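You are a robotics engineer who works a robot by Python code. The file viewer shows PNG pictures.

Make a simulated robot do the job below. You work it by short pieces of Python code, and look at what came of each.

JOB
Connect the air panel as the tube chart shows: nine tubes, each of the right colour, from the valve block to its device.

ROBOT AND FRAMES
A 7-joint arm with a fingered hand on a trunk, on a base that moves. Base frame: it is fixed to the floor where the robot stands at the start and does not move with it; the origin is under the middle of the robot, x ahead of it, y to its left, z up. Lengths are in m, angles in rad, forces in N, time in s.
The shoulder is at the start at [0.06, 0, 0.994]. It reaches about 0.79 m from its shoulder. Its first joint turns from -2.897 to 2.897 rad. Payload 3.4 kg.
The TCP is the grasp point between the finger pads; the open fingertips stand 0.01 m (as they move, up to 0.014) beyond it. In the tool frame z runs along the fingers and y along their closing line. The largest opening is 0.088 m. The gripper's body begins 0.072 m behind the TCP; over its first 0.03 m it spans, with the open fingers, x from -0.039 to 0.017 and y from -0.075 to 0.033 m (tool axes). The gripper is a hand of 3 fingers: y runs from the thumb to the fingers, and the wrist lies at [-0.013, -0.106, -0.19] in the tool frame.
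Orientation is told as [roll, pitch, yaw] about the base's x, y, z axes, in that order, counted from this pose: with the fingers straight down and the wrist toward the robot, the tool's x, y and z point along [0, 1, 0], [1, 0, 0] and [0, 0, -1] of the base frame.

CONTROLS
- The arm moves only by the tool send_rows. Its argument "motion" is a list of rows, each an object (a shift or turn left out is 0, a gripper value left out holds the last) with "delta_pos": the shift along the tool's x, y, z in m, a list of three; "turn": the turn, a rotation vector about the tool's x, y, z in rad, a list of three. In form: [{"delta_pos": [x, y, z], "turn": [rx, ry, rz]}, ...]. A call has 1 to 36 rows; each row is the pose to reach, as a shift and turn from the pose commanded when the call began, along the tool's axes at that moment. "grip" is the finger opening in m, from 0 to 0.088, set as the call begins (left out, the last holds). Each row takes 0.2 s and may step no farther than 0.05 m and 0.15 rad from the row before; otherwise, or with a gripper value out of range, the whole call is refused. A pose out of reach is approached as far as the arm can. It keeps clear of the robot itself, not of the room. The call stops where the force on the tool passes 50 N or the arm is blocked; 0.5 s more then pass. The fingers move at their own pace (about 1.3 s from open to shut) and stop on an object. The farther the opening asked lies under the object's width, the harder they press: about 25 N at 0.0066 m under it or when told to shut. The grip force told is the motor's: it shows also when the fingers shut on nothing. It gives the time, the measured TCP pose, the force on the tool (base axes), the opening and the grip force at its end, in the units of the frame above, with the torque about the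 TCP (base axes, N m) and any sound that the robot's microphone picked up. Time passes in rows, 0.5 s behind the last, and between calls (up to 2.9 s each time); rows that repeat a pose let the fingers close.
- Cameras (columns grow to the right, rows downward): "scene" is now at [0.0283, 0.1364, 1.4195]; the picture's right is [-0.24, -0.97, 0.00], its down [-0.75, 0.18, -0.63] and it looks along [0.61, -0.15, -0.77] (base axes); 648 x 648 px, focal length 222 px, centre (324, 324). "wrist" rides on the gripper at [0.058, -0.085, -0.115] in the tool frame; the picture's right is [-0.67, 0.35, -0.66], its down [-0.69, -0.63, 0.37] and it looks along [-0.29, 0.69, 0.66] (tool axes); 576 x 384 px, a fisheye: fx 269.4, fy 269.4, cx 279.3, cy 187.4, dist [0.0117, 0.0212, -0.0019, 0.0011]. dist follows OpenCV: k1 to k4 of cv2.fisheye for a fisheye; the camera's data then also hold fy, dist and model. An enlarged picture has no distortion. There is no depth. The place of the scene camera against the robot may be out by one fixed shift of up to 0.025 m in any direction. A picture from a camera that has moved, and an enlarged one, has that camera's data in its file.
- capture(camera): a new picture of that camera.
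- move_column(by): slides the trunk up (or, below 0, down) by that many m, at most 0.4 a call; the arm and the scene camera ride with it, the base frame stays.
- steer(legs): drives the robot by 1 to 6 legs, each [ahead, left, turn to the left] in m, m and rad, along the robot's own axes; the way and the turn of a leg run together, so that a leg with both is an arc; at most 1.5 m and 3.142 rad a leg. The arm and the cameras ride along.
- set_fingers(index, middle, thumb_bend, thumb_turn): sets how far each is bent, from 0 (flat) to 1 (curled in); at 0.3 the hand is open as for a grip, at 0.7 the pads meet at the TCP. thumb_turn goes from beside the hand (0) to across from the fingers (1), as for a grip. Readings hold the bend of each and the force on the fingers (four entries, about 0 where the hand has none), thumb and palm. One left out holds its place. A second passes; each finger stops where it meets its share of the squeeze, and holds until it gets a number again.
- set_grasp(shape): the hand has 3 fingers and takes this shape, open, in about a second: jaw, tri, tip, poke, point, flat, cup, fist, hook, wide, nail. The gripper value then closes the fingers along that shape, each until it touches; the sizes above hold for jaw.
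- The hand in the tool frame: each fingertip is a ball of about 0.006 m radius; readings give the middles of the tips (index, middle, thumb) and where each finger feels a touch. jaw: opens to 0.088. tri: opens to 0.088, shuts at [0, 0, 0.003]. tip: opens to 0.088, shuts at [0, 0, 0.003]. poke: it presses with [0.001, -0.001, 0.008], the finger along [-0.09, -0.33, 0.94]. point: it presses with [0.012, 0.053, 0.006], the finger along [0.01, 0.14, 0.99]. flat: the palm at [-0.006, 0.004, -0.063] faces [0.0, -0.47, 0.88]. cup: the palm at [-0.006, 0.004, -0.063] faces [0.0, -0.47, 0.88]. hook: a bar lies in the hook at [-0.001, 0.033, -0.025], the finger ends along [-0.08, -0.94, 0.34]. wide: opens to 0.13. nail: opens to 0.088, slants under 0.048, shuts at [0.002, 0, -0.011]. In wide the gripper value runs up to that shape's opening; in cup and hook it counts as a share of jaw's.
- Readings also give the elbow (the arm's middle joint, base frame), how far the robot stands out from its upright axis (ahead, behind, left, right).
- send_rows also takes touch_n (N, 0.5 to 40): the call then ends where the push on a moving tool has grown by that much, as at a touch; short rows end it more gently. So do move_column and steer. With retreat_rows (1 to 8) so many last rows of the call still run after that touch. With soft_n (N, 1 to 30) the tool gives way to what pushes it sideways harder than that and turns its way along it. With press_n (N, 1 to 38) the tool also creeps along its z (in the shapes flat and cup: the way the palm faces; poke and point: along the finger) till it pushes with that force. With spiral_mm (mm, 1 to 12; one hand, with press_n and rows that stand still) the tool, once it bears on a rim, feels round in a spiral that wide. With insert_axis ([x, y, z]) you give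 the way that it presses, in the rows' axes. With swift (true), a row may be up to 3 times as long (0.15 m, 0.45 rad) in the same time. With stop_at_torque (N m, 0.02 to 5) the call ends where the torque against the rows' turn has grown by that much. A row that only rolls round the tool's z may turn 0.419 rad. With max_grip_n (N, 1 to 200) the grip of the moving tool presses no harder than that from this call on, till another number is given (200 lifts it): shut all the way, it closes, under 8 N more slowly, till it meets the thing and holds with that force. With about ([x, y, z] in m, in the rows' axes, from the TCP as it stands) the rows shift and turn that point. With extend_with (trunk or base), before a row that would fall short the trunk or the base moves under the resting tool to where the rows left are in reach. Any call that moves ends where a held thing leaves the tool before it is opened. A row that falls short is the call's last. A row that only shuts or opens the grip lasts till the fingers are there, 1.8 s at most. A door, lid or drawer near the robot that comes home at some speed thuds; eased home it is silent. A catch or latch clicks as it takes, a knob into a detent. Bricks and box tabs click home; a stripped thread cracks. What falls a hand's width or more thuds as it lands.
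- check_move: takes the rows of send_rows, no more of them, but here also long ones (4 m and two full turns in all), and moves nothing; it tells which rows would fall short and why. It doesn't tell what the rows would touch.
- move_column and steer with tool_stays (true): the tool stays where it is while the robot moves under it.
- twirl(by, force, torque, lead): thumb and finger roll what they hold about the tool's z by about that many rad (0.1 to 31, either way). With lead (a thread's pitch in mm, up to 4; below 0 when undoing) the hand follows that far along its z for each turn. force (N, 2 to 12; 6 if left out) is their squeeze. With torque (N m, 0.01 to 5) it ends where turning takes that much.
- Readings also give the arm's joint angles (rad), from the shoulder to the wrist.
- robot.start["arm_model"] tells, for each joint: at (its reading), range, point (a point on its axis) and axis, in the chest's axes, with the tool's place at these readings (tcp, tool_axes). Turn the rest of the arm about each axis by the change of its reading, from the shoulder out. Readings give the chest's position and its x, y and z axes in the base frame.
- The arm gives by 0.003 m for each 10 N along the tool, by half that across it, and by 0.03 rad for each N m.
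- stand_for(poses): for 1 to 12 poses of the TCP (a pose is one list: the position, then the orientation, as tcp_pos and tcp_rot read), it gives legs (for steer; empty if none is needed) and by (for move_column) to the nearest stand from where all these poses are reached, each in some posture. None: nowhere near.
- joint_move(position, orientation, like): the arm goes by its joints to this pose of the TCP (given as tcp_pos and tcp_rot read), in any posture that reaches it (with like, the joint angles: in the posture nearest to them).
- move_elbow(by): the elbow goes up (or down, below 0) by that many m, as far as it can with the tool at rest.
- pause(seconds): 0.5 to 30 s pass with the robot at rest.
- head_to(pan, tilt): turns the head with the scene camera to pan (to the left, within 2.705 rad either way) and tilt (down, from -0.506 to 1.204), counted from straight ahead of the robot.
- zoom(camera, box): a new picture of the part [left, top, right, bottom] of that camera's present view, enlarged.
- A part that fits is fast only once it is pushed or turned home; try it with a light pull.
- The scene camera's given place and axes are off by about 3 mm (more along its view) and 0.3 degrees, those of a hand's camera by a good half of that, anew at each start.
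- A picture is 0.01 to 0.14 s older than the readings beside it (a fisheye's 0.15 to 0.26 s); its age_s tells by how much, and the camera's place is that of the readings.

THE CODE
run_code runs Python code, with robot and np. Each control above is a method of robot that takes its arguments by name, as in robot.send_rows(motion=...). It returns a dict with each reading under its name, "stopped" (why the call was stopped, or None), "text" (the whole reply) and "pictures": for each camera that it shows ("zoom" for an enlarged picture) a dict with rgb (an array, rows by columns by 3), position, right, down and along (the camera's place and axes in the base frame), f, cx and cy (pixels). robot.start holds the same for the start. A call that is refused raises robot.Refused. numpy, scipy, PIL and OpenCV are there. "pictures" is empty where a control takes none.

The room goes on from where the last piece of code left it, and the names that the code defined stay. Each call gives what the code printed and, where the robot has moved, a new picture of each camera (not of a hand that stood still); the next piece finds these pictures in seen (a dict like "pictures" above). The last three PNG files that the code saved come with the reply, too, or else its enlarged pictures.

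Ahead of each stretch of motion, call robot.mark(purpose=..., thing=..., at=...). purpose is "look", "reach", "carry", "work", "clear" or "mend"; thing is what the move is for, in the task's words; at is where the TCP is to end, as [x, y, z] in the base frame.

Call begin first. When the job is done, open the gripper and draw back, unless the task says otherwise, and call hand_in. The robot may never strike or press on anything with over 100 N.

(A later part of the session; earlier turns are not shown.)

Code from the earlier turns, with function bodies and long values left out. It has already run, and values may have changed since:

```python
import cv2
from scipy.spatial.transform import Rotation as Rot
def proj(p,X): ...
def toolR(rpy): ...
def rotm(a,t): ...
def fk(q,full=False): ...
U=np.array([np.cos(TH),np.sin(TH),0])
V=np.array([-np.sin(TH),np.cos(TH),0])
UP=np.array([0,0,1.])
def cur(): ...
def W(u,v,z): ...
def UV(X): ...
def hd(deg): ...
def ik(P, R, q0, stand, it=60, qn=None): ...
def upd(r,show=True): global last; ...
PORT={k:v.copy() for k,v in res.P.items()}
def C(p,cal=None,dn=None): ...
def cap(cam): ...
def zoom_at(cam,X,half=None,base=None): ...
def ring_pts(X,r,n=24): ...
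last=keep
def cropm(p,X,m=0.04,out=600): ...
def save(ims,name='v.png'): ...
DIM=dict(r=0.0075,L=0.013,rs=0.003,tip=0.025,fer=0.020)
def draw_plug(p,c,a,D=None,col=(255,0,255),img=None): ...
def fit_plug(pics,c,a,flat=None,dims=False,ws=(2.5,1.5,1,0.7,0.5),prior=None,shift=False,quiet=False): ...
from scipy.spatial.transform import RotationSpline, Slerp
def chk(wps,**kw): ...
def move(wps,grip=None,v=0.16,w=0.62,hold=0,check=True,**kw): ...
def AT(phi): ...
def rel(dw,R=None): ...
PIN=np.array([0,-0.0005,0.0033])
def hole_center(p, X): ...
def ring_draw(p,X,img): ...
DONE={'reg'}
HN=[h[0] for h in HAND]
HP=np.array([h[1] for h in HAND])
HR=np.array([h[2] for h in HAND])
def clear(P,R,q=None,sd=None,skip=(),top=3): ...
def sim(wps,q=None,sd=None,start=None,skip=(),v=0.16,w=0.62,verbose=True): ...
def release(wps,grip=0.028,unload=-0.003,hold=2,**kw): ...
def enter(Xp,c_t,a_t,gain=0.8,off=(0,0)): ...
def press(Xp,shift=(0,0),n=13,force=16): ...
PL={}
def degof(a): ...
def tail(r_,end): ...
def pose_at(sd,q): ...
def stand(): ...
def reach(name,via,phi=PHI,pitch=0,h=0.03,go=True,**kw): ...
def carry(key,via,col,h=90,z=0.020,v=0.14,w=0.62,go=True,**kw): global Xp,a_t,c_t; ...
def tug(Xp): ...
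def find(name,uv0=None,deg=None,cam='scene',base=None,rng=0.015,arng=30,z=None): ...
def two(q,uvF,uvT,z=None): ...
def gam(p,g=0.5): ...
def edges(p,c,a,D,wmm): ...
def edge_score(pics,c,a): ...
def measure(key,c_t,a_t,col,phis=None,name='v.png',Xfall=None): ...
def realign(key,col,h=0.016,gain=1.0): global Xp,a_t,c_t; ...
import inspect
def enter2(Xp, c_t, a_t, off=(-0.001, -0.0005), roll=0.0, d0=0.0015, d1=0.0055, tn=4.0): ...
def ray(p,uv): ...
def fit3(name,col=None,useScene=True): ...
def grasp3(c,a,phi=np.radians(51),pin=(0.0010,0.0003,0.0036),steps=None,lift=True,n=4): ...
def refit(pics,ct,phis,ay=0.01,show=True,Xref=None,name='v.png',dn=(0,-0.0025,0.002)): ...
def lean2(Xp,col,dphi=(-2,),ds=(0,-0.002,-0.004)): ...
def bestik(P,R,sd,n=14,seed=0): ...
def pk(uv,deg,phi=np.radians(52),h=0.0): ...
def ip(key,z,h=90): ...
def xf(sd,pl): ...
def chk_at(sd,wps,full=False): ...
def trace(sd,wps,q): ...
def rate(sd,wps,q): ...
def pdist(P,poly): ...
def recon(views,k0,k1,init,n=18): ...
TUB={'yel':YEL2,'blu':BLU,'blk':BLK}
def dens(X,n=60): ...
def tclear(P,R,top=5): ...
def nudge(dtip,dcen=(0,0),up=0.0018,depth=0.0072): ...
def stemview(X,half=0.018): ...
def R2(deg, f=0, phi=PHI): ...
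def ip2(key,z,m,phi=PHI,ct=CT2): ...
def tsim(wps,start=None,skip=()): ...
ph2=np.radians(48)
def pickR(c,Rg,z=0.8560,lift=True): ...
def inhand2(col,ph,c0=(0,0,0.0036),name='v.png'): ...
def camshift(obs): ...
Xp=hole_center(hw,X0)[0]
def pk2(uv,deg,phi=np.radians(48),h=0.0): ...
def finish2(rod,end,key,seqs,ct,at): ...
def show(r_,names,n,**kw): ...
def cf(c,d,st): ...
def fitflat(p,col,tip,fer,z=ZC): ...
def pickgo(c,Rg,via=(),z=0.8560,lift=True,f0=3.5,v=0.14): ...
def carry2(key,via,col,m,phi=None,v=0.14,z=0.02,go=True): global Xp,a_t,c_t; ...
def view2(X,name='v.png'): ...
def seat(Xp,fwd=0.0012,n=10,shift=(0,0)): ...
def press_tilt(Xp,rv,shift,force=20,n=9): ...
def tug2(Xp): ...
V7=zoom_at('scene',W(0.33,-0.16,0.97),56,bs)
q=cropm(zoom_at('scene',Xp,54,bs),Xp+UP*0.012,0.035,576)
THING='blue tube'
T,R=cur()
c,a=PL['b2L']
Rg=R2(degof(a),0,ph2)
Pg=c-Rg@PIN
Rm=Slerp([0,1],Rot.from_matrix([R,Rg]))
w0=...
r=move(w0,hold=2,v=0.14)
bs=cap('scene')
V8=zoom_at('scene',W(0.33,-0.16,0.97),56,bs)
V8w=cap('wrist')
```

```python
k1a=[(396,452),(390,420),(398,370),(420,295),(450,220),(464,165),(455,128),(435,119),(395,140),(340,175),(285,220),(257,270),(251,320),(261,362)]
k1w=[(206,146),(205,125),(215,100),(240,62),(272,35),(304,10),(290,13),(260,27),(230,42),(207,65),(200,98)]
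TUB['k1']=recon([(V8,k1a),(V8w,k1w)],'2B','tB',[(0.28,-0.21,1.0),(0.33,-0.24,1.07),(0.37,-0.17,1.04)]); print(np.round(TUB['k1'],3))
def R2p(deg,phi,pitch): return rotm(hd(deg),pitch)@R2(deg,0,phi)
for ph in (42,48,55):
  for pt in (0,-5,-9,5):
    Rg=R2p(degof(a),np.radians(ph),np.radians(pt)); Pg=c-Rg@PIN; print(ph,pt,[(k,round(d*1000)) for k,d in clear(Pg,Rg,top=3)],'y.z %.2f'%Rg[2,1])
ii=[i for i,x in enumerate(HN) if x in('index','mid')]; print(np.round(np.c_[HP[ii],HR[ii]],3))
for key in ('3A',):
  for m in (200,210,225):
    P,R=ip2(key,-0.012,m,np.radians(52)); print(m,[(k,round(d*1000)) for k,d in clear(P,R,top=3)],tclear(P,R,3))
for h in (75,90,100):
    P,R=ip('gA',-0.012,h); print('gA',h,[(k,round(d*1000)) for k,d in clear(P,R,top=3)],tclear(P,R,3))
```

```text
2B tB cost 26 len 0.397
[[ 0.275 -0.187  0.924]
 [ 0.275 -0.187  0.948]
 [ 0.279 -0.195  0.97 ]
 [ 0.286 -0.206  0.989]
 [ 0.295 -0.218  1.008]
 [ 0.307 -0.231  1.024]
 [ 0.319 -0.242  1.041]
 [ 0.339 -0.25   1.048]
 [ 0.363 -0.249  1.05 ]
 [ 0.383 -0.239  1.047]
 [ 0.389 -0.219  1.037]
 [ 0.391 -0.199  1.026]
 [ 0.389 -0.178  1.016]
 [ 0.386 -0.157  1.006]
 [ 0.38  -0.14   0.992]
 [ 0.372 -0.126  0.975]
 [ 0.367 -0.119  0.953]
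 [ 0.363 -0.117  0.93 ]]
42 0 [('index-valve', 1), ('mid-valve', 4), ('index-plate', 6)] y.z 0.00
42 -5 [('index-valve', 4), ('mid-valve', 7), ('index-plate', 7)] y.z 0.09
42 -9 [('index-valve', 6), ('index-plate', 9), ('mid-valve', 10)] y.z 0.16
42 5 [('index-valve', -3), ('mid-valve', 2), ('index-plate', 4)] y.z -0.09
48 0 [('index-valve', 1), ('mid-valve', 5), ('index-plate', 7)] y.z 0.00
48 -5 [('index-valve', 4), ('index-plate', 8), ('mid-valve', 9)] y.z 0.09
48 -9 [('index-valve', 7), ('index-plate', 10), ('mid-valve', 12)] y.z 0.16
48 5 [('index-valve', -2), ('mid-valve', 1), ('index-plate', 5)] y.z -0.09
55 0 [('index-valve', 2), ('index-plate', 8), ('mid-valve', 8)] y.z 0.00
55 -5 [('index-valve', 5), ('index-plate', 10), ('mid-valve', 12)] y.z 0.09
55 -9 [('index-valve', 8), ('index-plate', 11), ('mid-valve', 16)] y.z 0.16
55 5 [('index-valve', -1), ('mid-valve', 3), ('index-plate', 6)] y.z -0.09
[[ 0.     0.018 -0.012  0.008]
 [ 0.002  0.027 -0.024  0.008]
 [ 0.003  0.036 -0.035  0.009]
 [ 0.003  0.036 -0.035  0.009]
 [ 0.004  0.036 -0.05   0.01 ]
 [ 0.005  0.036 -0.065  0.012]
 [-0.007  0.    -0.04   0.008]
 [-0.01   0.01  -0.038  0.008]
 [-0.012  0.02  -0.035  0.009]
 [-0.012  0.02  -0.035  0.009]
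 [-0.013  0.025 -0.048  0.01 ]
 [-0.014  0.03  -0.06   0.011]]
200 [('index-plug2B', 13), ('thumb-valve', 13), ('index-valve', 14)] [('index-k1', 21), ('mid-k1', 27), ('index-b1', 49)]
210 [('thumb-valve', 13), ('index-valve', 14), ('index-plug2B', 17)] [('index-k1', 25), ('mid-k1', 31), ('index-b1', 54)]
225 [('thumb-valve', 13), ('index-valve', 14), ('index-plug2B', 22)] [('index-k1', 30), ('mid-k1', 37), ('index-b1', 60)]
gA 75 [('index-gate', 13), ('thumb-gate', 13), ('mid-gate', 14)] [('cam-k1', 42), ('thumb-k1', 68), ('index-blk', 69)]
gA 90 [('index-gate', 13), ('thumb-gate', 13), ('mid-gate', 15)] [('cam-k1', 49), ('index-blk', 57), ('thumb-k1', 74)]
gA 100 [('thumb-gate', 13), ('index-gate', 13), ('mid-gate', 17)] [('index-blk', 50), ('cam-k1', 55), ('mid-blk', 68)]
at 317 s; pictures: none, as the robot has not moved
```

```python
for yw in (0,-8,-12,-16):
    Rg=R2(degof(a)+yw,0,np.radians(50)); Pg=c-0.0015*U-Rg@PIN; print(yw,[(k,round(d*1000)) for k,d in clear(Pg,Rg,top=3)])
Rg=R2(degof(a)-10,0,np.radians(50)); Pg=c-0.0015*U-Rg@PIN
v3=[(W(.195,-.235,.94),R2(115,.35,ph2)),(W(.245,-.228,.965),R2(190,.9,ph2))]
qn=np.array(last['joint angles']); sd=stand()
for nm,q in (('now',qn),('up',np.array([0.2,0.1,0.1,2.3,1.4,0.6,-1.1]))):
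    for i in range(3): q,e=ik(*cur(),q,sd)
    print(nm,np.round(q,2)); qs,em=trace(sd,[(Pg+UP*0.03,Rg),(Pg,Rg),(Pg+UP*0.032,Rg)]+v3+[ip2('3A',0.02,210,np.radians(52)),ip2('3A',-0.012,210,np.radians(52))],q); print(em); print(np.round(qs[::3],2))
print(chk([(Pg+UP*0.03,Rg),(Pg,Rg),(Pg+UP*0.032,Rg)]+v3+[ip2('3A',0.02,210,np.radians(52))]))
```

```text
0 [('index-valve', 3), ('mid-valve', 7), ('index-plate', 8)]
-8 [('index-valve', 6), ('index-plate', 9), ('mid-valve', 14)]
-12 [('index-valve', 8), ('index-plate', 9), ('mid-plate', 18)]
-16 [('index-plate', 10), ('index-valve', 10), ('mid-plate', 19)]
now [ 1.54  0.92  1.76  2.11 -0.59  0.48  0.58]
9.989898864937898e-05
[[ 1.53  0.89  1.76  2.12 -0.59  0.45  0.61]
 [ 1.31  0.45  1.54  2.24 -0.53  0.05  0.91]
 [ 1.33  0.49  1.59  2.2  -0.58  0.16  0.87]
 [ 1.25  0.64  1.67  2.01 -0.68  0.5   0.59]
 [ 1.13  0.7   1.68  1.88 -0.75  0.73  0.31]
 [ 1.14  0.82  1.75  1.89 -0.85  0.72  0.01]
 [ 1.1   0.95  1.79  1.87 -0.93  0.74 -0.34]
 [ 1.04  1.1   1.82  1.82 -0.98  0.8  -0.73]
 [ 0.97  1.23  1.85  1.74 -1.    0.89 -1.14]
 [ 0.89  1.49  1.89  1.62 -0.97  0.97 -1.66]
 [ 0.9   1.61  1.84  1.64 -0.99  0.95 -1.81]]
up [ 0.23  0.01  0.06  2.11  1.2   0.77 -0.77]
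9.353974477585595e-05
[[ 0.22  0.    0.07  2.12  1.21  0.74 -0.76]
 [ 0.09  0.05  0.2   2.24  1.57  0.37 -0.93]
 [ 0.1   0.03  0.2   2.2   1.33  0.38 -0.77]
 [ 0.08  0.03  0.2   2.01  0.77  0.53 -0.53]
 [ 0.05  0.07  0.21  1.88  0.52  0.65 -0.61]
 [ 0.08  0.06  0.23  1.89  0.68  0.65 -1.09]
 [ 0.11  0.07  0.24  1.86  0.82  0.69 -1.57]
 [ 0.15  0.12  0.26  1.82  0.9   0.76 -2.  ]
 [ 0.18  0.2   0.28  1.74  0.93  0.86 -2.38]
 [ 0.28  0.4   0.34  1.62  1.03  1.01 -2.85]
 [ 0.52  0.57  0.65  1.64  0.91  0.91 -2.97]]
30 rows: every row is in reach
True
at 317 s; pictures: scene, wrist
```

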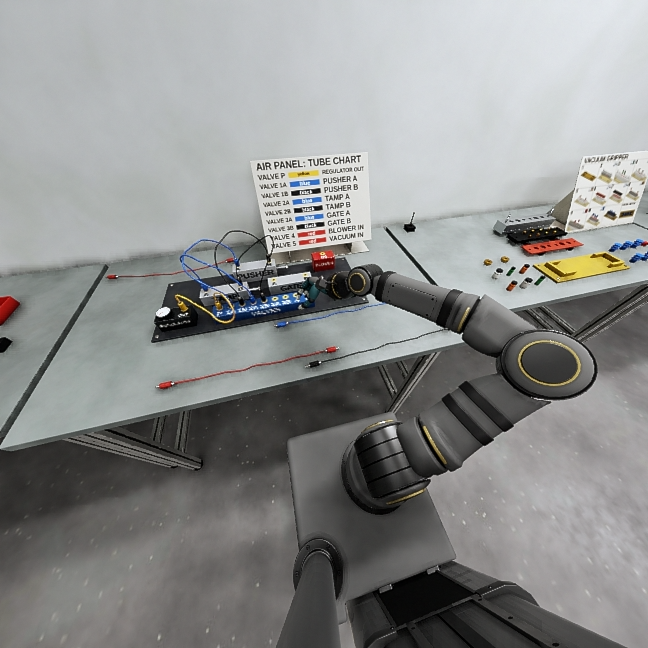

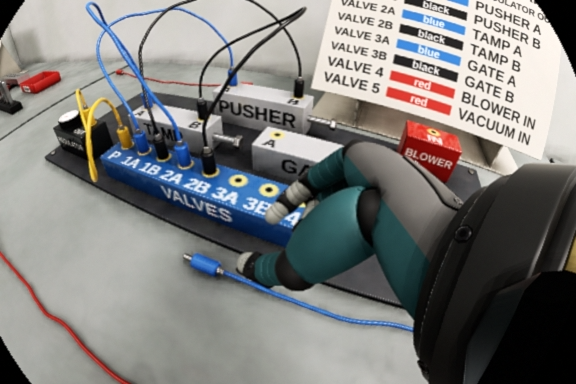

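```python
r=upd(robot.move_elbow(by=0.10))
bs=cap('scene'); bw=cap('wrist')
i1=find('b2L',base=bs,rng=0.006,arng=6); c1,a1=PL['b2L']; i2=find('b2L',cam='wrist',base=bw,rng=0.006,arng=6); c2,a2=PL['b2L']; save([i1,i2],'a.png')
c=(c1+c2)/2; a=a1; Rg=R2(degof(a)-11,0,np.radians(50)); Pg=c-0.001*U-Rg@PIN
q=sim([(Pg+UP*0.028,Rg),(Pg,Rg)])
```

```text
t 318.8 stop: None | uvz [ 0.1838 -0.2904  0.9443] rot [ 0.736 -0.002  0.141] F [0.0, 0.3, -0.2] T [-0.02, -0.01, 0.01] w 0.0275 gf 0.1
   q [ 1.63  0.17  1.53  2.11  1.02  0.64 -0.67] elb [-0.2  -0.42  1.21] 
b2L 0.91 fit c [ 0.1933 -0.2272  0.8559] a [-0.0327  0.9995 -0.    ] deg 91.9 n [[('b', 106), ('s', 32), ('f', 6)]] cost 2.5  
b2L 0.92 fit c [ 0.1923 -0.2256  0.8559] a [-0.0335  0.9994  0.0001] deg 91.9 n [[('b', 107), ('s', 21), ('f', 6)]] cost 8.8  
sim rows 7 err 0.0001 margin 0.28 maxdq 0.30 q [ 1.2   0.69  1.47  2.28  1.12 -0.22 -0.88] [('index-valve', 8), ('index-plate', 9), ('mid-valve', 17)]
at 319 s; pictures: scene, wrist, a.png
```

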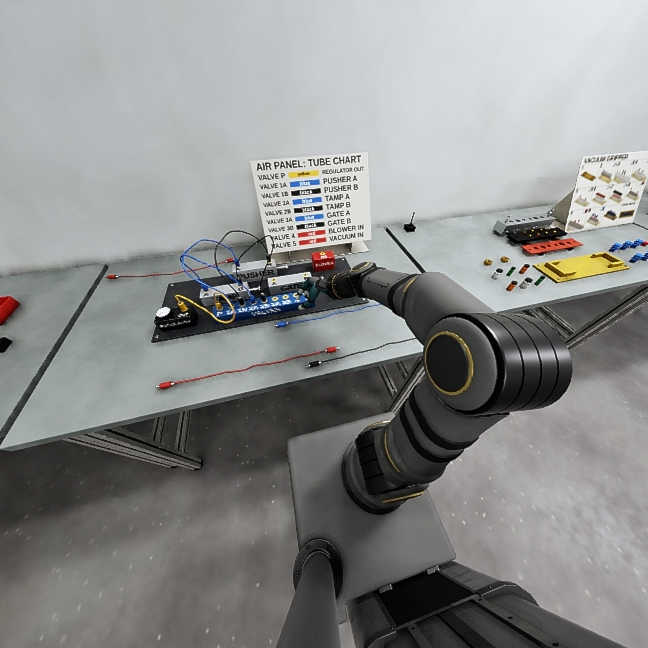

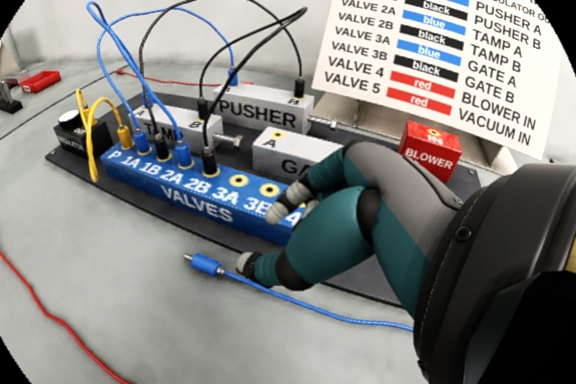

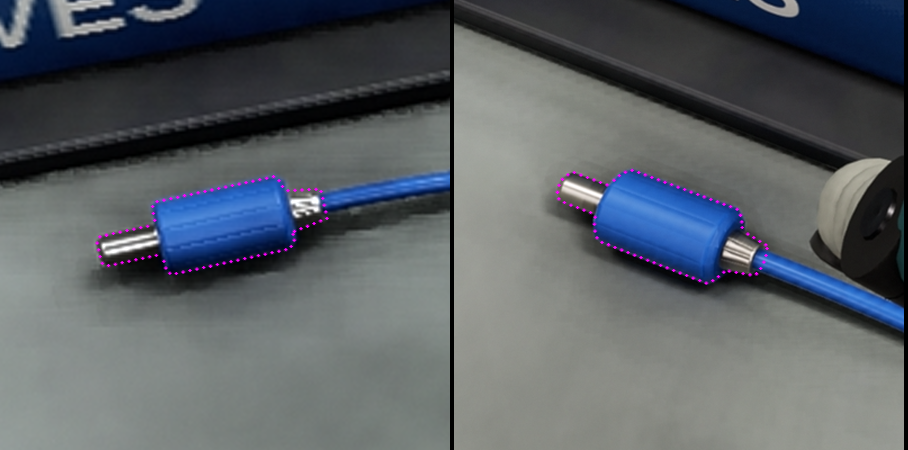

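```python
q=np.array(last['joint angles']); sd=stand()
wl=[(Pg+UP*0.03,Rg),(Pg,Rg),(Pg+UP*0.032,Rg)]+v3+[ip2('3A',0.02,210,np.radians(52)),ip2('3A',-0.012,210,np.radians(52))]
qs,em=trace(sd,wl,q); print(em); print(np.round(qs[::2],2))
for q_ in qs[::6]:
    pts=fk(q_,True)[2]@rotm(UP,sd[2]).T+np.array([sd[0],sd[1],sd[3]]); print('elbow',np.round(UV(pts[3]),2))
```

```text
5.614974927604078e-05
[[ 1.64  0.16  1.55  2.12  1.03  0.62 -0.67]
 [ 1.49  0.15  1.55  2.19  1.18  0.39 -0.68]
 [ 1.21  0.67  1.48  2.28  1.15 -0.21 -0.9 ]
 [ 1.17  0.09  1.31  2.2   1.23  0.29 -0.71]
 [ 1.08  0.06  1.22  2.08  0.82  0.43 -0.49]
 [ 0.99  0.11  1.17  1.96  0.49  0.54 -0.4 ]
 [ 0.92  0.15  1.14  1.88  0.3   0.61 -0.44]
 [ 1.03  0.15  1.25  1.89  0.38  0.59 -0.75]
 [ 1.11  0.2   1.35  1.88  0.4   0.58 -1.02]
 [ 1.13  0.29  1.41  1.87  0.35  0.56 -1.24]
 [ 1.12  0.4   1.43  1.84  0.26  0.57 -1.44]
 [ 1.08  0.51  1.44  1.79  0.16  0.6  -1.63]
 [ 1.03  0.61  1.44  1.74  0.07  0.64 -1.82]
 [ 0.98  0.82  1.44  1.66 -0.01  0.69 -2.07]
 [ 0.93  1.03  1.43  1.61 -0.08  0.75 -2.31]
 [ 0.93  1.07  1.41  1.64 -0.09  0.71 -2.35]]
elbow [-0.2  -0.42  1.21]
elbow [-0.19 -0.39  1.21]
elbow [-0.17 -0.4   1.2 ]
elbow [-0.17 -0.43  1.2 ]
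elbow [-0.12 -0.49  1.16]
elbow [-0.07 -0.54  1.07]
at 319 s; pictures: none, as the robot has not moved
```

```python
for ph,yw in ((44,-11),(42,-11),(44,-8),(40,-10)):
    Rg=R2(degof(a)+yw,0,np.radians(ph)); Pg=c-0.001*U-Rg@PIN
    qs,em=trace(sd,[(Pg+UP*0.03,Rg),(Pg,Rg),(Pg+UP*0.032,Rg)],q); j=qs[:,5].argmin(); print(ph,yw,np.round(qs[j],2),np.abs(np.diff(qs,axis=0)).max().round(2),[(k,round(d*1000)) for k,d in clear(Pg,Rg,top=4)])
```

```text
44 -11 [ 1.27  0.9   1.54  2.3   1.11 -0.29 -0.97] 0.45 [('index-valve', 8), ('index-plate', 8), ('mid-plate', 14), ('mid-table', 16)]
42 -11 [ 1.28  0.98  1.55  2.3   1.07 -0.31 -0.98] 0.45 [('index-plate', 8), ('index-valve', 8), ('mid-plate', 13), ('mid-table', 15)]
44 -8 [ 1.26  0.81  1.49  2.27  1.17 -0.16 -1.02] 0.38 [('index-valve', 7), ('index-plate', 8), ('mid-plate', 13), ('mid-valve', 14)]
40 -10 [ 1.29  1.04  1.54  2.3   1.07 -0.3  -1.02] 0.46 [('index-plate', 8), ('index-valve', 8), ('mid-plate', 12), ('mid-table', 14)]
at 319 s; pictures: none, as the robot has not moved
```

```python
Rg=R2(degof(a)-11,0,np.radians(47)); Pg=c-0.001*U-Rg@PIN; Pa=Pg+UP*0.05-Rg[:,2]*0.012-U*0.006
ql=np.array([0.1,0.1,0.1,2.2,1.3,0.5,-0.8])
for i in range(3): ql,e=ik(Pa,Rg,ql,sd)
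print(np.round(ql,2),e)
def jcheck(q0,q1,n=12):
    for f in np.linspace(0,1,n)[::2].tolist()+[1]:
        qq=q0+(q1-q0)*f; P,R=pose_at(stand(),qq); print('%.2f'%f,np.round(UV(P),3),[(k,round(d*1000)) for k,d in clear(P,R,qq,stand(),top=2)],tclear(P,R,1))
jcheck(q,ql)
qs,em=trace(sd,[(Pg+UP*0.028,Rg),(Pg,Rg),(Pg+UP*0.032,Rg)]+v3+[ip2('3A',0.02,210,np.radians(52)),ip2('3A',-0.012,210,np.radians(52))],ql); print(em); print(np.round(qs[::3],2))
```

```text
[ 0.08 -0.04  0.14  2.27  1.51  0.42 -0.82] 7.912747604278823e-05
0.00 [ 0.186 -0.292  0.944] [('index-valve', 65), ('mid-valve', 71)] [('index-k1', 113)]
0.18 [ 0.186 -0.277  0.923] [('index-valve', 48), ('mid-valve', 52)] [('index-k1', 107)]
0.36 [ 0.186 -0.266  0.91 ] [('index-valve', 38), ('mid-valve', 42)] [('index-k1', 101)]
0.55 [ 0.186 -0.256  0.904] [('index-valve', 34), ('mid-valve', 39)] [('index-k1', 95)]
0.73 [ 0.186 -0.248  0.905] [('index-valve', 36), ('mid-valve', 42)] [('index-k1', 89)]
0.91 [ 0.185 -0.24   0.912] [('index-valve', 42), ('mid-valve', 48)] [('index-k1', 86)]
1.00 [ 0.185 -0.237  0.917] [('index-valve', 46), ('mid-valve', 52)] [('index-k1', 85)]
6.141209323797871e-05
[[ 0.07 -0.02  0.14  2.27  1.55  0.41 -0.86]
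 [ 0.06  0.07  0.16  2.28  1.79  0.39 -1.11]
 [ 0.05  0.02  0.15  2.1   1.01  0.47 -0.63]
 [ 0.02  0.06  0.16  1.92  0.6   0.62 -0.54]
 [ 0.03  0.06  0.18  1.89  0.61  0.65 -0.89]
 [ 0.06  0.06  0.19  1.88  0.77  0.67 -1.38]
 [ 0.1   0.1   0.21  1.84  0.88  0.73 -1.84]
 [ 0.13  0.17  0.23  1.77  0.94  0.82 -2.25]
 [ 0.2   0.31  0.26  1.67  1.03  0.96 -2.7 ]
 [ 0.48  0.54  0.59  1.63  0.94  0.94 -2.97]]
at 319 s; pictures: none, as the robot has not moved
```

```python
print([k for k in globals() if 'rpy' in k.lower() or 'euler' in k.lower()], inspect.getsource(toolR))
def rpy(R):
    R0=toolR([0,0,0]); return [float(x) for x in Rot.from_matrix(R@R0.T).as_euler('xyz')]
print(np.abs(toolR(rpy(Rg))-Rg).max())
r=upd(robot.joint_move(position=[float(x) for x in Pa],orientation=rpy(Rg),like=[float(x) for x in ql]))
DEST=PORT['3A']+UP*0.015
if not r['stopped'] and np.linalg.norm(cur()[0]-Pa)<0.005:
    r=pickgo(c-0.001*U,Rg,v=0.08)
    if r: c_t,a_t=inhand2('b',(-44,-50),c0=(0.001,0,0.003))
```

```text
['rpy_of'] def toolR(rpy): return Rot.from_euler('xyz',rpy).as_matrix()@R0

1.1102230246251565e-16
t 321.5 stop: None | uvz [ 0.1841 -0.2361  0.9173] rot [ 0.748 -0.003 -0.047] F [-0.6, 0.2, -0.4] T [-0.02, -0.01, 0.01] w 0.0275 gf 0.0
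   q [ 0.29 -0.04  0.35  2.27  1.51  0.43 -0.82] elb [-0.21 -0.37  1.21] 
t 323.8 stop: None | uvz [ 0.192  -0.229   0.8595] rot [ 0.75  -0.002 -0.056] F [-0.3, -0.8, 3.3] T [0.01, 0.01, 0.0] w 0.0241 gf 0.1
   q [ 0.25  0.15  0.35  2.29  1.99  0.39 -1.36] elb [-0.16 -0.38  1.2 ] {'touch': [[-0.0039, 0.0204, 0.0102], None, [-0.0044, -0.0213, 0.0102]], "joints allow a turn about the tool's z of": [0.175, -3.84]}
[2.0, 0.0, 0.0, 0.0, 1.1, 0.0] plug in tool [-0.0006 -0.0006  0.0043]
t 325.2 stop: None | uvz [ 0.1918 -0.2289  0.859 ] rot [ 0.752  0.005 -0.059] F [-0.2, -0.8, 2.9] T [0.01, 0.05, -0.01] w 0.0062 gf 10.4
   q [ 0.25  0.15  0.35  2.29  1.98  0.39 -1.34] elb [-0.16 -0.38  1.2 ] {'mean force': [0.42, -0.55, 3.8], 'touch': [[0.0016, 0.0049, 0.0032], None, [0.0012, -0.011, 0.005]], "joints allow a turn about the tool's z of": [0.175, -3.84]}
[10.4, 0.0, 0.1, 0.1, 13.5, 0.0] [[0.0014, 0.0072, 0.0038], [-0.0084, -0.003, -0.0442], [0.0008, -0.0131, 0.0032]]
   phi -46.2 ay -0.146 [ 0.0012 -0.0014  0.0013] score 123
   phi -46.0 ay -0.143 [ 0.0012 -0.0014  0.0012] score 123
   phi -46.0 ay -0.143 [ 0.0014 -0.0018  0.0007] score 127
at 325 s; pictures: scene, wrist, v.png
```

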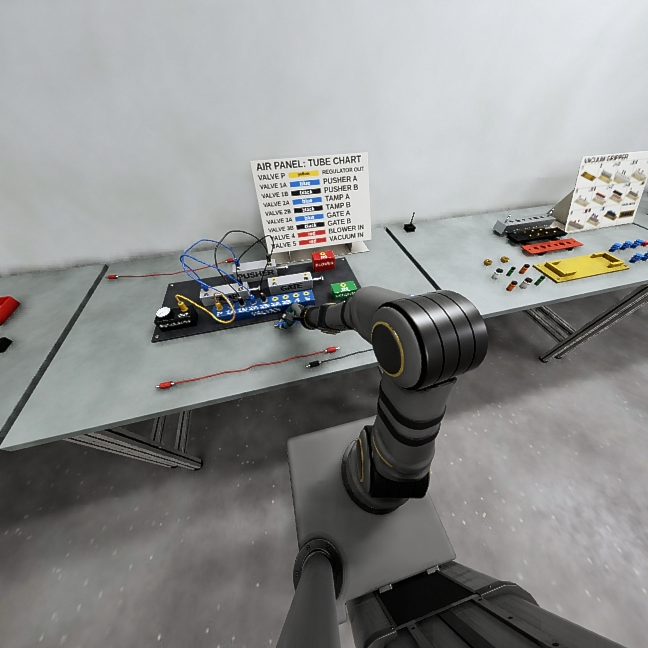

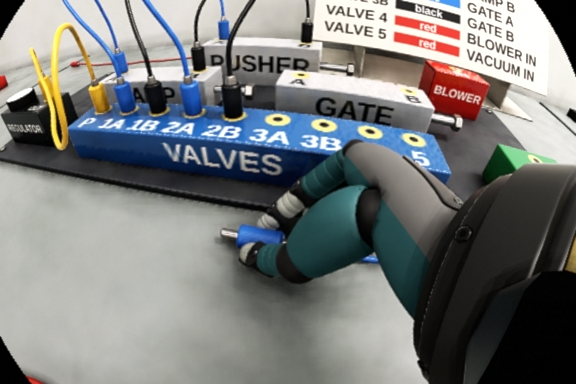

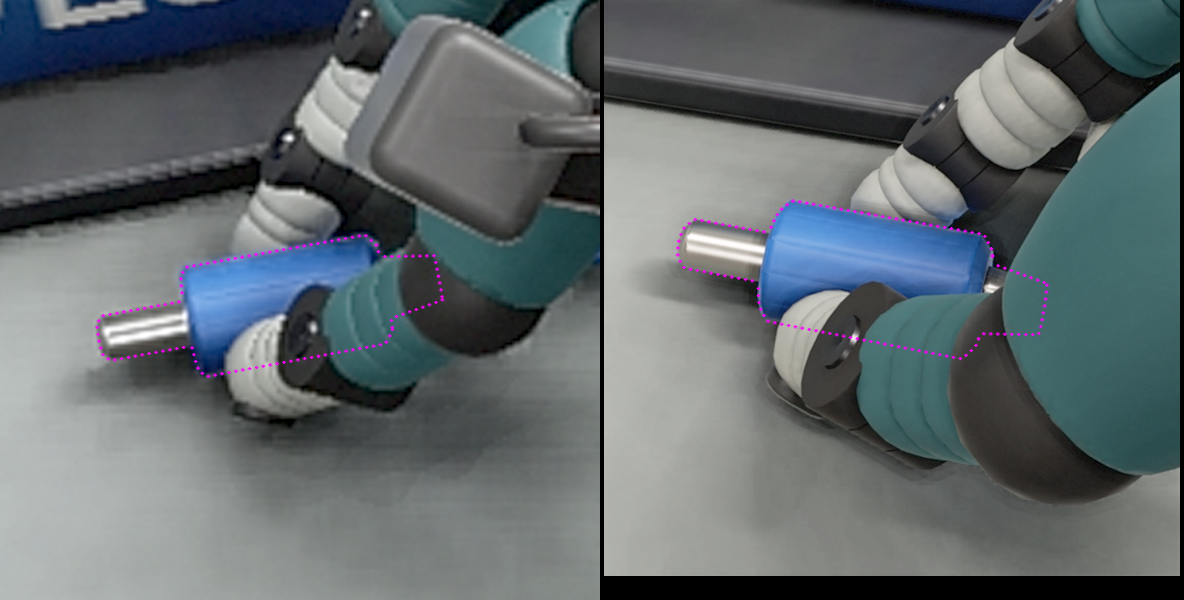

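```python
robot.mark(purpose='carry',thing=THING,at=[float(x) for x in DEST])
r=upd(robot.send_rows(motion=[rel(UP*h-U*h*0.15) for h in (0.004,0.011,0.020,0.028,0.032)])); print(r['finger forces'],r['fingertips'])
if min(r['finger forces'][0],r['finger forces'][4])>2:
    c_t=np.array([0.0,-0.0012,0.003]); a_t=AT(np.radians(-47))
    r=carry2('3A',[(W(.195,-.232,.942),R2(115,.35,ph2)),(W(.245,-.228,.965),R2(190,.9,ph2))],'b',210,phi=np.radians(52))
```

```text
t 326.7 stop: None | uvz [ 0.1882 -0.229   0.8908] rot [ 0.751  0.005 -0.057] F [1.2, -0.2, 0.2] T [0.02, 0.03, -0.02] w 0.0068 gf 4.3
   q [ 0.26  0.04  0.36  2.28  1.73  0.38 -1.05] elb [-0.19 -0.37  1.21] {'touch': [[0.0004, 0.0047, 0.0045], None, [0.0017, -0.0108, 0.003]], "joints allow a turn about the tool's z of": [0.0, -4.014]}
[5.8, 0.1, 0.0, 0.0, 5.8, 0.0] [[0.0011, 0.0076, 0.0033], [-0.0068, -0.0018, -0.0486], [0.0019, -0.0144, 0.0029]]
sim rows 25 err 0.0001 margin 0.10 maxdq 0.24 q [ 0.48  0.5   0.59  1.6   0.92  0.98 -2.9 ] [('index-plug2B', 24), ('index-valve', 27), ('mid-valve', 34), ('index-plate', 41), ('thumb-valve', 46)]
   tubes [('index-k1', 21), ('mid-k1', 29), ('thumb-k1', 43), ('index-b1', 53)]
25 rows: every row is in reach
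t 332.4 stop: None | uvz [ 0.2718 -0.223   0.9366] rot [-0.916  0.001  2.203] F [-0.2, -0.8, -0.2] T [0.02, 0.0, 0.0] w 0.007 gf 4.1
   q [ 0.41  0.48  0.5   1.6   0.98  1.   -2.94] elb [-0.09 -0.42  1.17] {'mean force': [-0.63, 0.07, -0.13], 'touch': [[0.0004, 0.0059, 0.0037], None, [0.0009, -0.0091, 0.003]], "joints allow a turn about the tool's z of": [1.745, -2.094]}
   err mm [-0.2 -1.4 -0.3] rad 0.0085
scene ring offset uv mm [1.8 0.9] score 15.6
wrist ring offset uv mm [0.4 3. ] score 15.4
   phi -54.0 ay -0.011 [ 0.0006 -0.0027  0.0018] score 64
   phi -52.8 ay -0.005 [ 0.0006 -0.0025  0.0019] score 64
   phi -53.3 ay -0.009 [ 0.0006 -0.0026  0.0018] score 65
tip-port mm [-1.4 -6.6 20. ] centre [-1.2 -6.2 44.7] tilt [-0.4 -0.9]
at 333 s; pictures: scene, wrist, v.png
```

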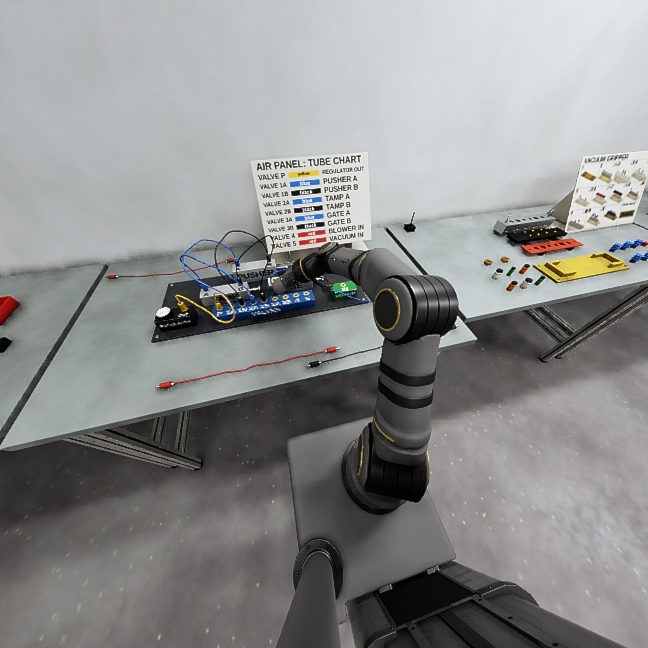

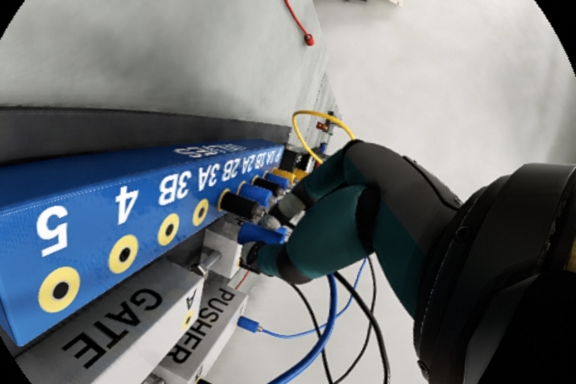

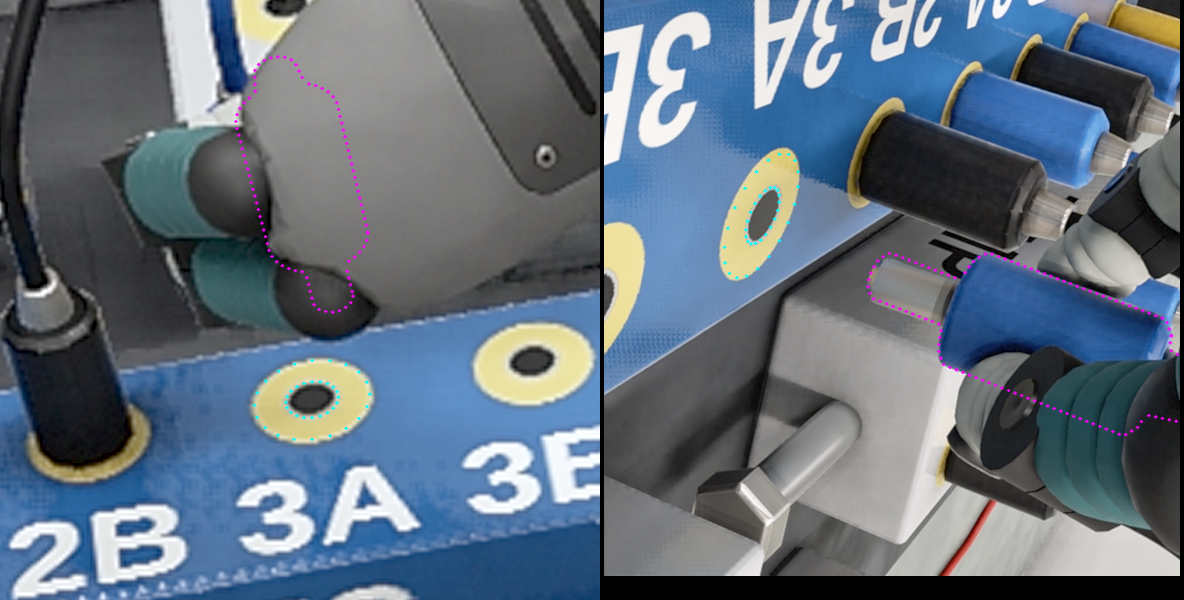

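```python
def wloc(bw,keys,s0=np.zeros(3)):
    obs=[]
    for k in keys:
        z_=zoom_at('wrist',PORT[k],40,bw); Xo,sc=hole_center(z_,PORT[k]-s0); px=proj(C(z_),Xo)
        print(k,np.round((UV(Xo)-UV(PORT[k]))*1000,1),'%.1f'%sc,end=' | ')
        if sc>8: obs.append((z_,px,PORT[k],0.15/np.linalg.norm(Xo-np.array(z_['position']))))
    s=camshift(obs); print('wrist shift uvz',np.round([s@U*1000,s@V*1000,s[2]*1000],1)); return s
bw=cap('wrist'); bs=cap('scene'); sw=wloc(bw,['3A','3B','4','5'])
hw=zoom_at('wrist',PORT['3A']+UP*0.025,56,bw); hs=cropm(zoom_at('scene',PORT['3A']+UP*0.03,54,bs),PORT['3A']+UP*0.035,0.04)
Xp=hole_center(hw,PORT['3A']-sw)[0]; Xs,_=hole_center(hs,PORT['3A']+0.0018*U+0.001*V); print(np.round((UV(Xp)-UV(PORT['3A']))*1000,1),np.round((UV(Xs)-UV(PORT['3A']))*1000,1))
hs['position']=hs['position']+(Xp-Xs)
for p in (hs,hw): p['fing']=True;p['col']='b'
save([gam(hs,0.6),hw])
```

```text
3A [0.4 3.  0. ] 16.5 | 3B [0.4 2.  0. ] 19.4 | 4 [0.4 0.9 0. ] 19.4 | 5 [0.2 0.1 0. ] 19.1 |   res mm 0.06
  res mm 0.06
  res mm 0.08
  res mm 0.09
wrist shift uvz [ 1.6  1.  -1.9]
[-1.7 -1.2  1.9] [1.8 0.9 0. ]
at 333 s; pictures: v.png
```

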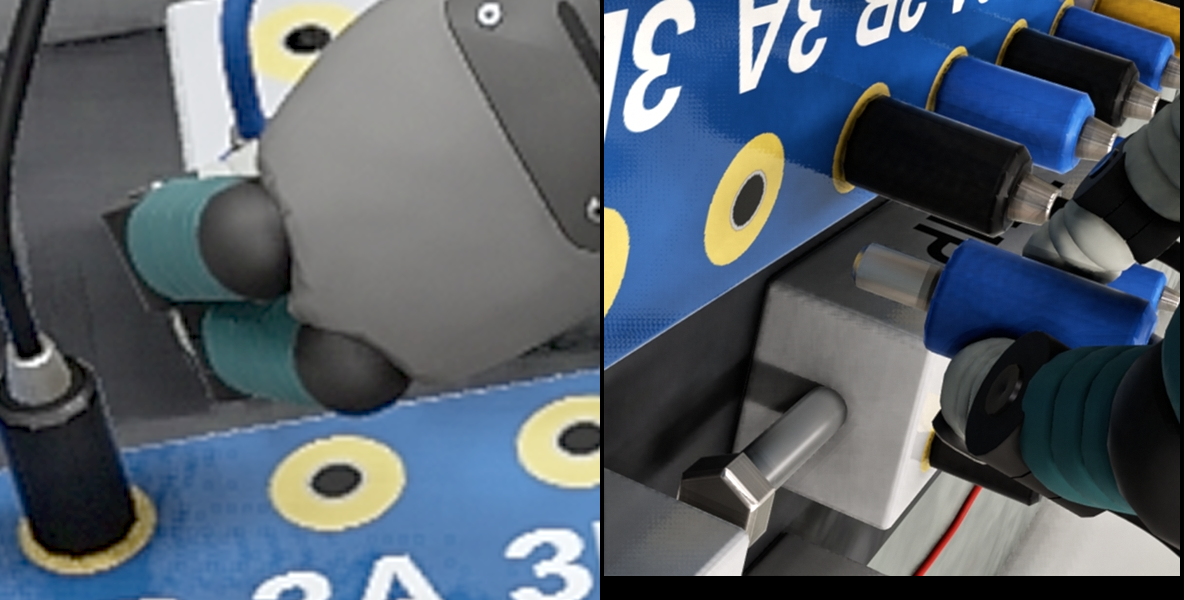

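```python
def fit_with_point(hw,hs,px,s_ax,c0,a0,ds=(0,0.002,0.004,0.006)):
    # wrist silhouette for a range of depths; report where the point at s_ax on the axis lands in the scene picture
    o=np.array(C(hw)['position']); d=(c0-o)/np.linalg.norm(c0-o); out=[]; T,R=cur()
    for dd in ds:
        c1,a1=fit_plug([hw],c0+d*dd,a0,prior=(0.0002,0.08),quiet=True,ws=(1.5,1,0.7,0.5))
        if True:
            c1,a1=fit_plug([hw],c1,a1,prior=(0.0003,0.08),quiet=True,ws=(1,0.7,0.5,0.4))
        p=proj(C(hs),c1+a1*s_ax); out.append((np.linalg.norm(p-px),c1,a1))
        print('%.3f'%dd,'px',np.round(p-px,1),'score %.0f'%edge_score([hw],c1,a1),'c_t',R.T@(c1-T),'tip',np.round((UV(c1+a1*DIM['tip'])-UV(Xp))*1000,1),'tilt',np.round(np.degrees([a1@U,a1@V]),1))
    return out
T,R=cur(); out=fit_with_point(hw,hs,np.array([250,141]),-0.0192,T+R@c_t,R@a_t); print(last['fingertips'])
_,c1,a1=min(out,key=lambda t:t[0]); save([draw_plug(gam(hs,0.6),c1,a1),draw_plug(hw,c1,a1)])
```

```text
0.000 px [ 14.4 -16.2] score 59 c_t [ 0.0007 -0.0027  0.0018] tip [ 0.5 -2.9 18.1] tilt [-0.9 -1.7]
0.002 px [  3.4 -14.7] score 49 c_t [ 0.0001 -0.0016  0.0033] tip [ 1.6 -0.8 17.6] tilt [-0.4 -1. ]
0.004 px [ -6.3 -13.6] score 43 c_t [-0.0005 -0.0006  0.0048] tip [ 2.6  1.4 17.2] tilt [0.1 0.3]
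0.006 px [-20.8 -13.7] score 36 c_t [-0.001   0.0005  0.0065] tip [ 3.1  3.  16.6] tilt [-0.8  0. ]
[[0.0013, 0.0101, 0.0039], [-0.0065, -0.0021, -0.0468], [0.0009, -0.0126, 0.002]]
at 333 s; pictures: v.png
```

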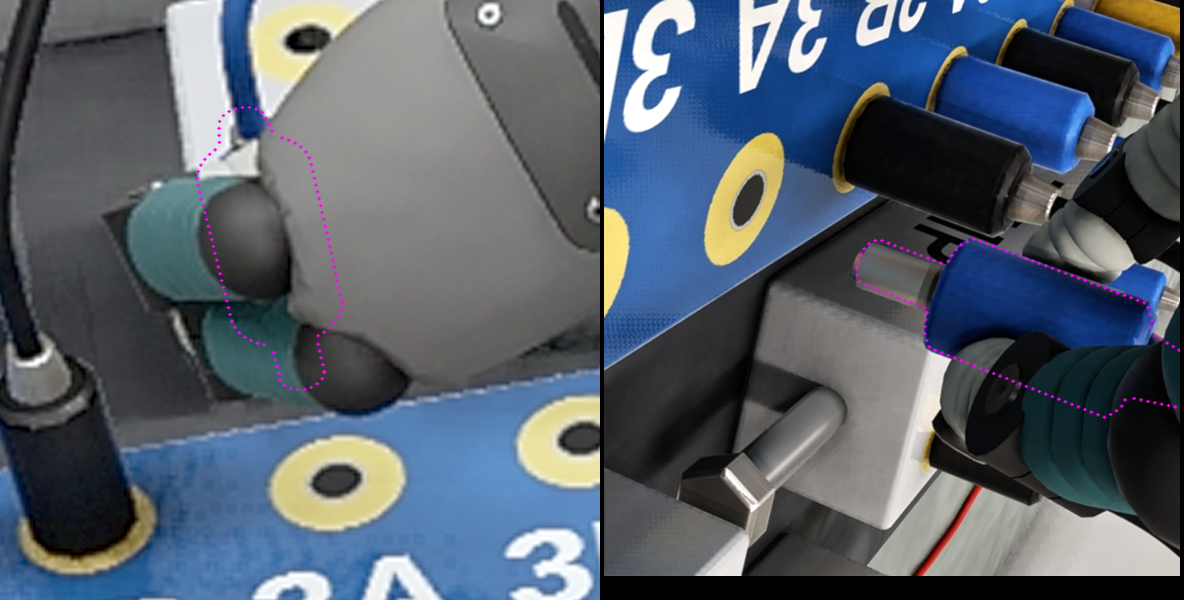

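```python
c1=out[1][1]*0.35+out[2][1]*0.65; a1=out[1][2]*0.5+out[2][2]*0.5; a1/=np.linalg.norm(a1)
c_t,a_t=R.T@(c1-T),R.T@a1
r=enter(Xp,c_t,a_t,0.5,off=(0.0003,0.0))
def wlean(key,col,keys,dz=0.019):
    bw=cap('wrist'); s=wloc(bw,keys); X=PORT[key]-s; w=zoom_at('wrist',X+UP*0.012,46,bw); w['fing']=True; w['col']=col; T,R=cur(); best=None
    for d in (dz-0.002,dz,dz+0.002,dz+0.005):
        c1,a1=fit_plug([w],X+UP*d,-UP,prior=(0.001,0.08),quiet=True,ws=(2,1.2,0.7,0.5)); sc=edge_score([w],c1,a1)
        if best is None or sc>best[0]: best=(sc,c1,a1)
    sc,c1,a1=best; print('centre-port',np.round((UV(c1)-UV(X))*1000,1),'tip',np.round((UV(c1+a1*DIM['tip'])-UV(X))*1000,1),'tilt',np.round(np.degrees([a1@U,a1@V]),1),'score %.0f'%sc,'c_t',R.T@(c1-T))
    q=cropm(zoom_at('scene',X,54,cap('scene')),X+UP*0.02,0.04,576); save([gam(q,0.6),gam(w,0.7),ring_draw(w,X,draw_plug(gam(w,0.7),c1,a1))]); return c1,a1,X
c1,a1,X=wlean('3A','b',['3B','4','5'])
```

```text
t 335.3 stop: stopped in row 11: the force on the tool changed by as much as was asked; the commanded pose now lies on the row's line, as far along as the tool got | uvz [ 0.2703 -0.2228  0.9187] rot [-0.916  0.001  2.203] F [0.9, -0.7, 1.3] T [-0.01, 0.01, 0.0] w 0.0051 gf 7.5
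   q [ 0.42  0.5   0.5   1.64  1.    0.97 -3.  ] elb [-0.09 -0.42  1.16] {'touch': [[0.0, 0.0041, 0.0036], None, [0.0011, -0.0087, 0.0023]], "joints allow a turn about the tool's z of": [1.745, -2.094], 'stopped in row 11': "the force on the tool changed by as much as was asked; the commanded pose now lies on the row's line, as far along as the tool got"}
tip mm [ 0.7  0.8 -0.6] [8.1, 0.0, 0.0, 0.0, 8.6, 0.1]
3B [1.4 2.6 0. ] 16.9 | 4 [1.5 2.  0. ] 19.3 | 5 [1.4 1.2 0. ] 18.5 |   res mm 0.01
  res mm 0.05
  res mm 0.04
wrist shift uvz [ 0.  -0.4 -1. ]
centre-port [-0.  -0.7 23.8] tip [-1.  -4.5 -0.6] tilt [-2.2 -8.8] score 70 c_t [ 0.0001 -0.0014  0.0056]
at 335 s; pictures: scene, wrist, v.png
```

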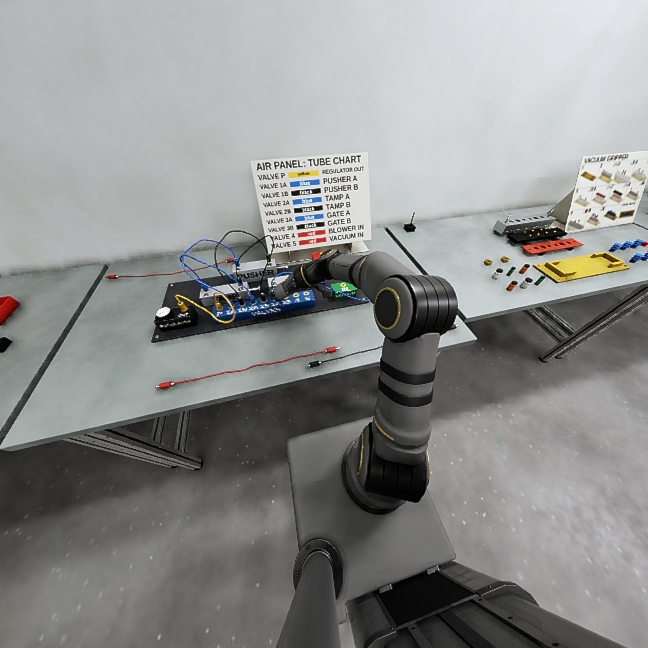

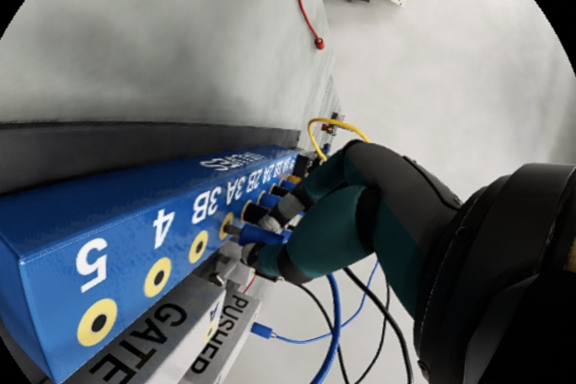

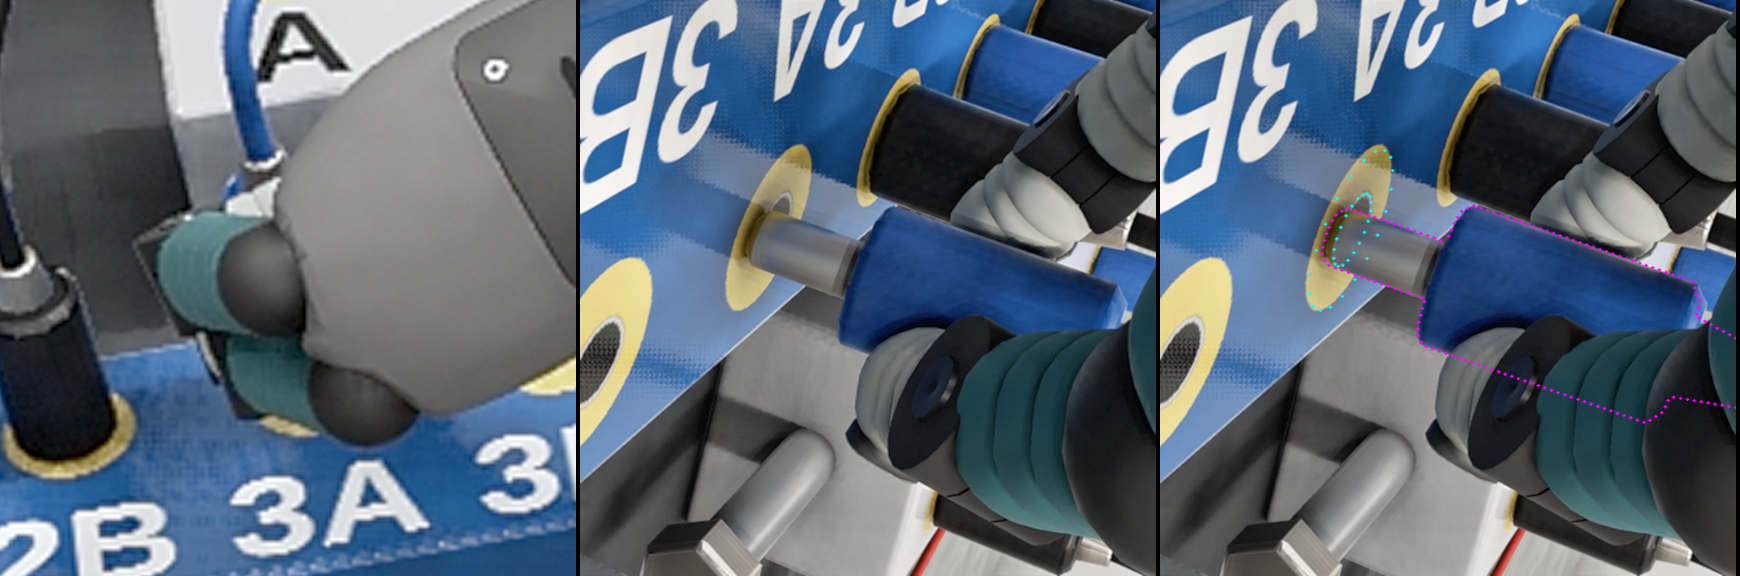

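```python
bw=cap('wrist'); sw=wloc(bw,['3B','4','5']); X=PORT['3A']-sw
w=cropm(zoom_at('wrist',X+UP*0.005,32,bw),X+UP*0.003,0.012,700); g=gam(w,0.6)['rgb'].copy(); g2=g.copy()
for du,dv,col in ((0,0,(0,255,255)),(0.0005,-0.003,(255,0,255))):
    for uv in proj(C(w),ring_pts(X+du*U+dv*V+UP*0.0007,0.003,24)): cv2.circle(g2,(int(uv[0]),int(uv[1])),2,col,-1)
save([g,ring_draw(w,X,g2)])
```

```text
3B [1.2 2.3 0. ] 16.8 | 4 [1.5 2.  0. ] 19.5 | 5 [1.4 1.2 0. ] 19.4 |   res mm 0.09
  res mm 0.09
  res mm 0.02
wrist shift uvz [-0.  -0.5 -1. ]
at 335 s; pictures: v.png
```

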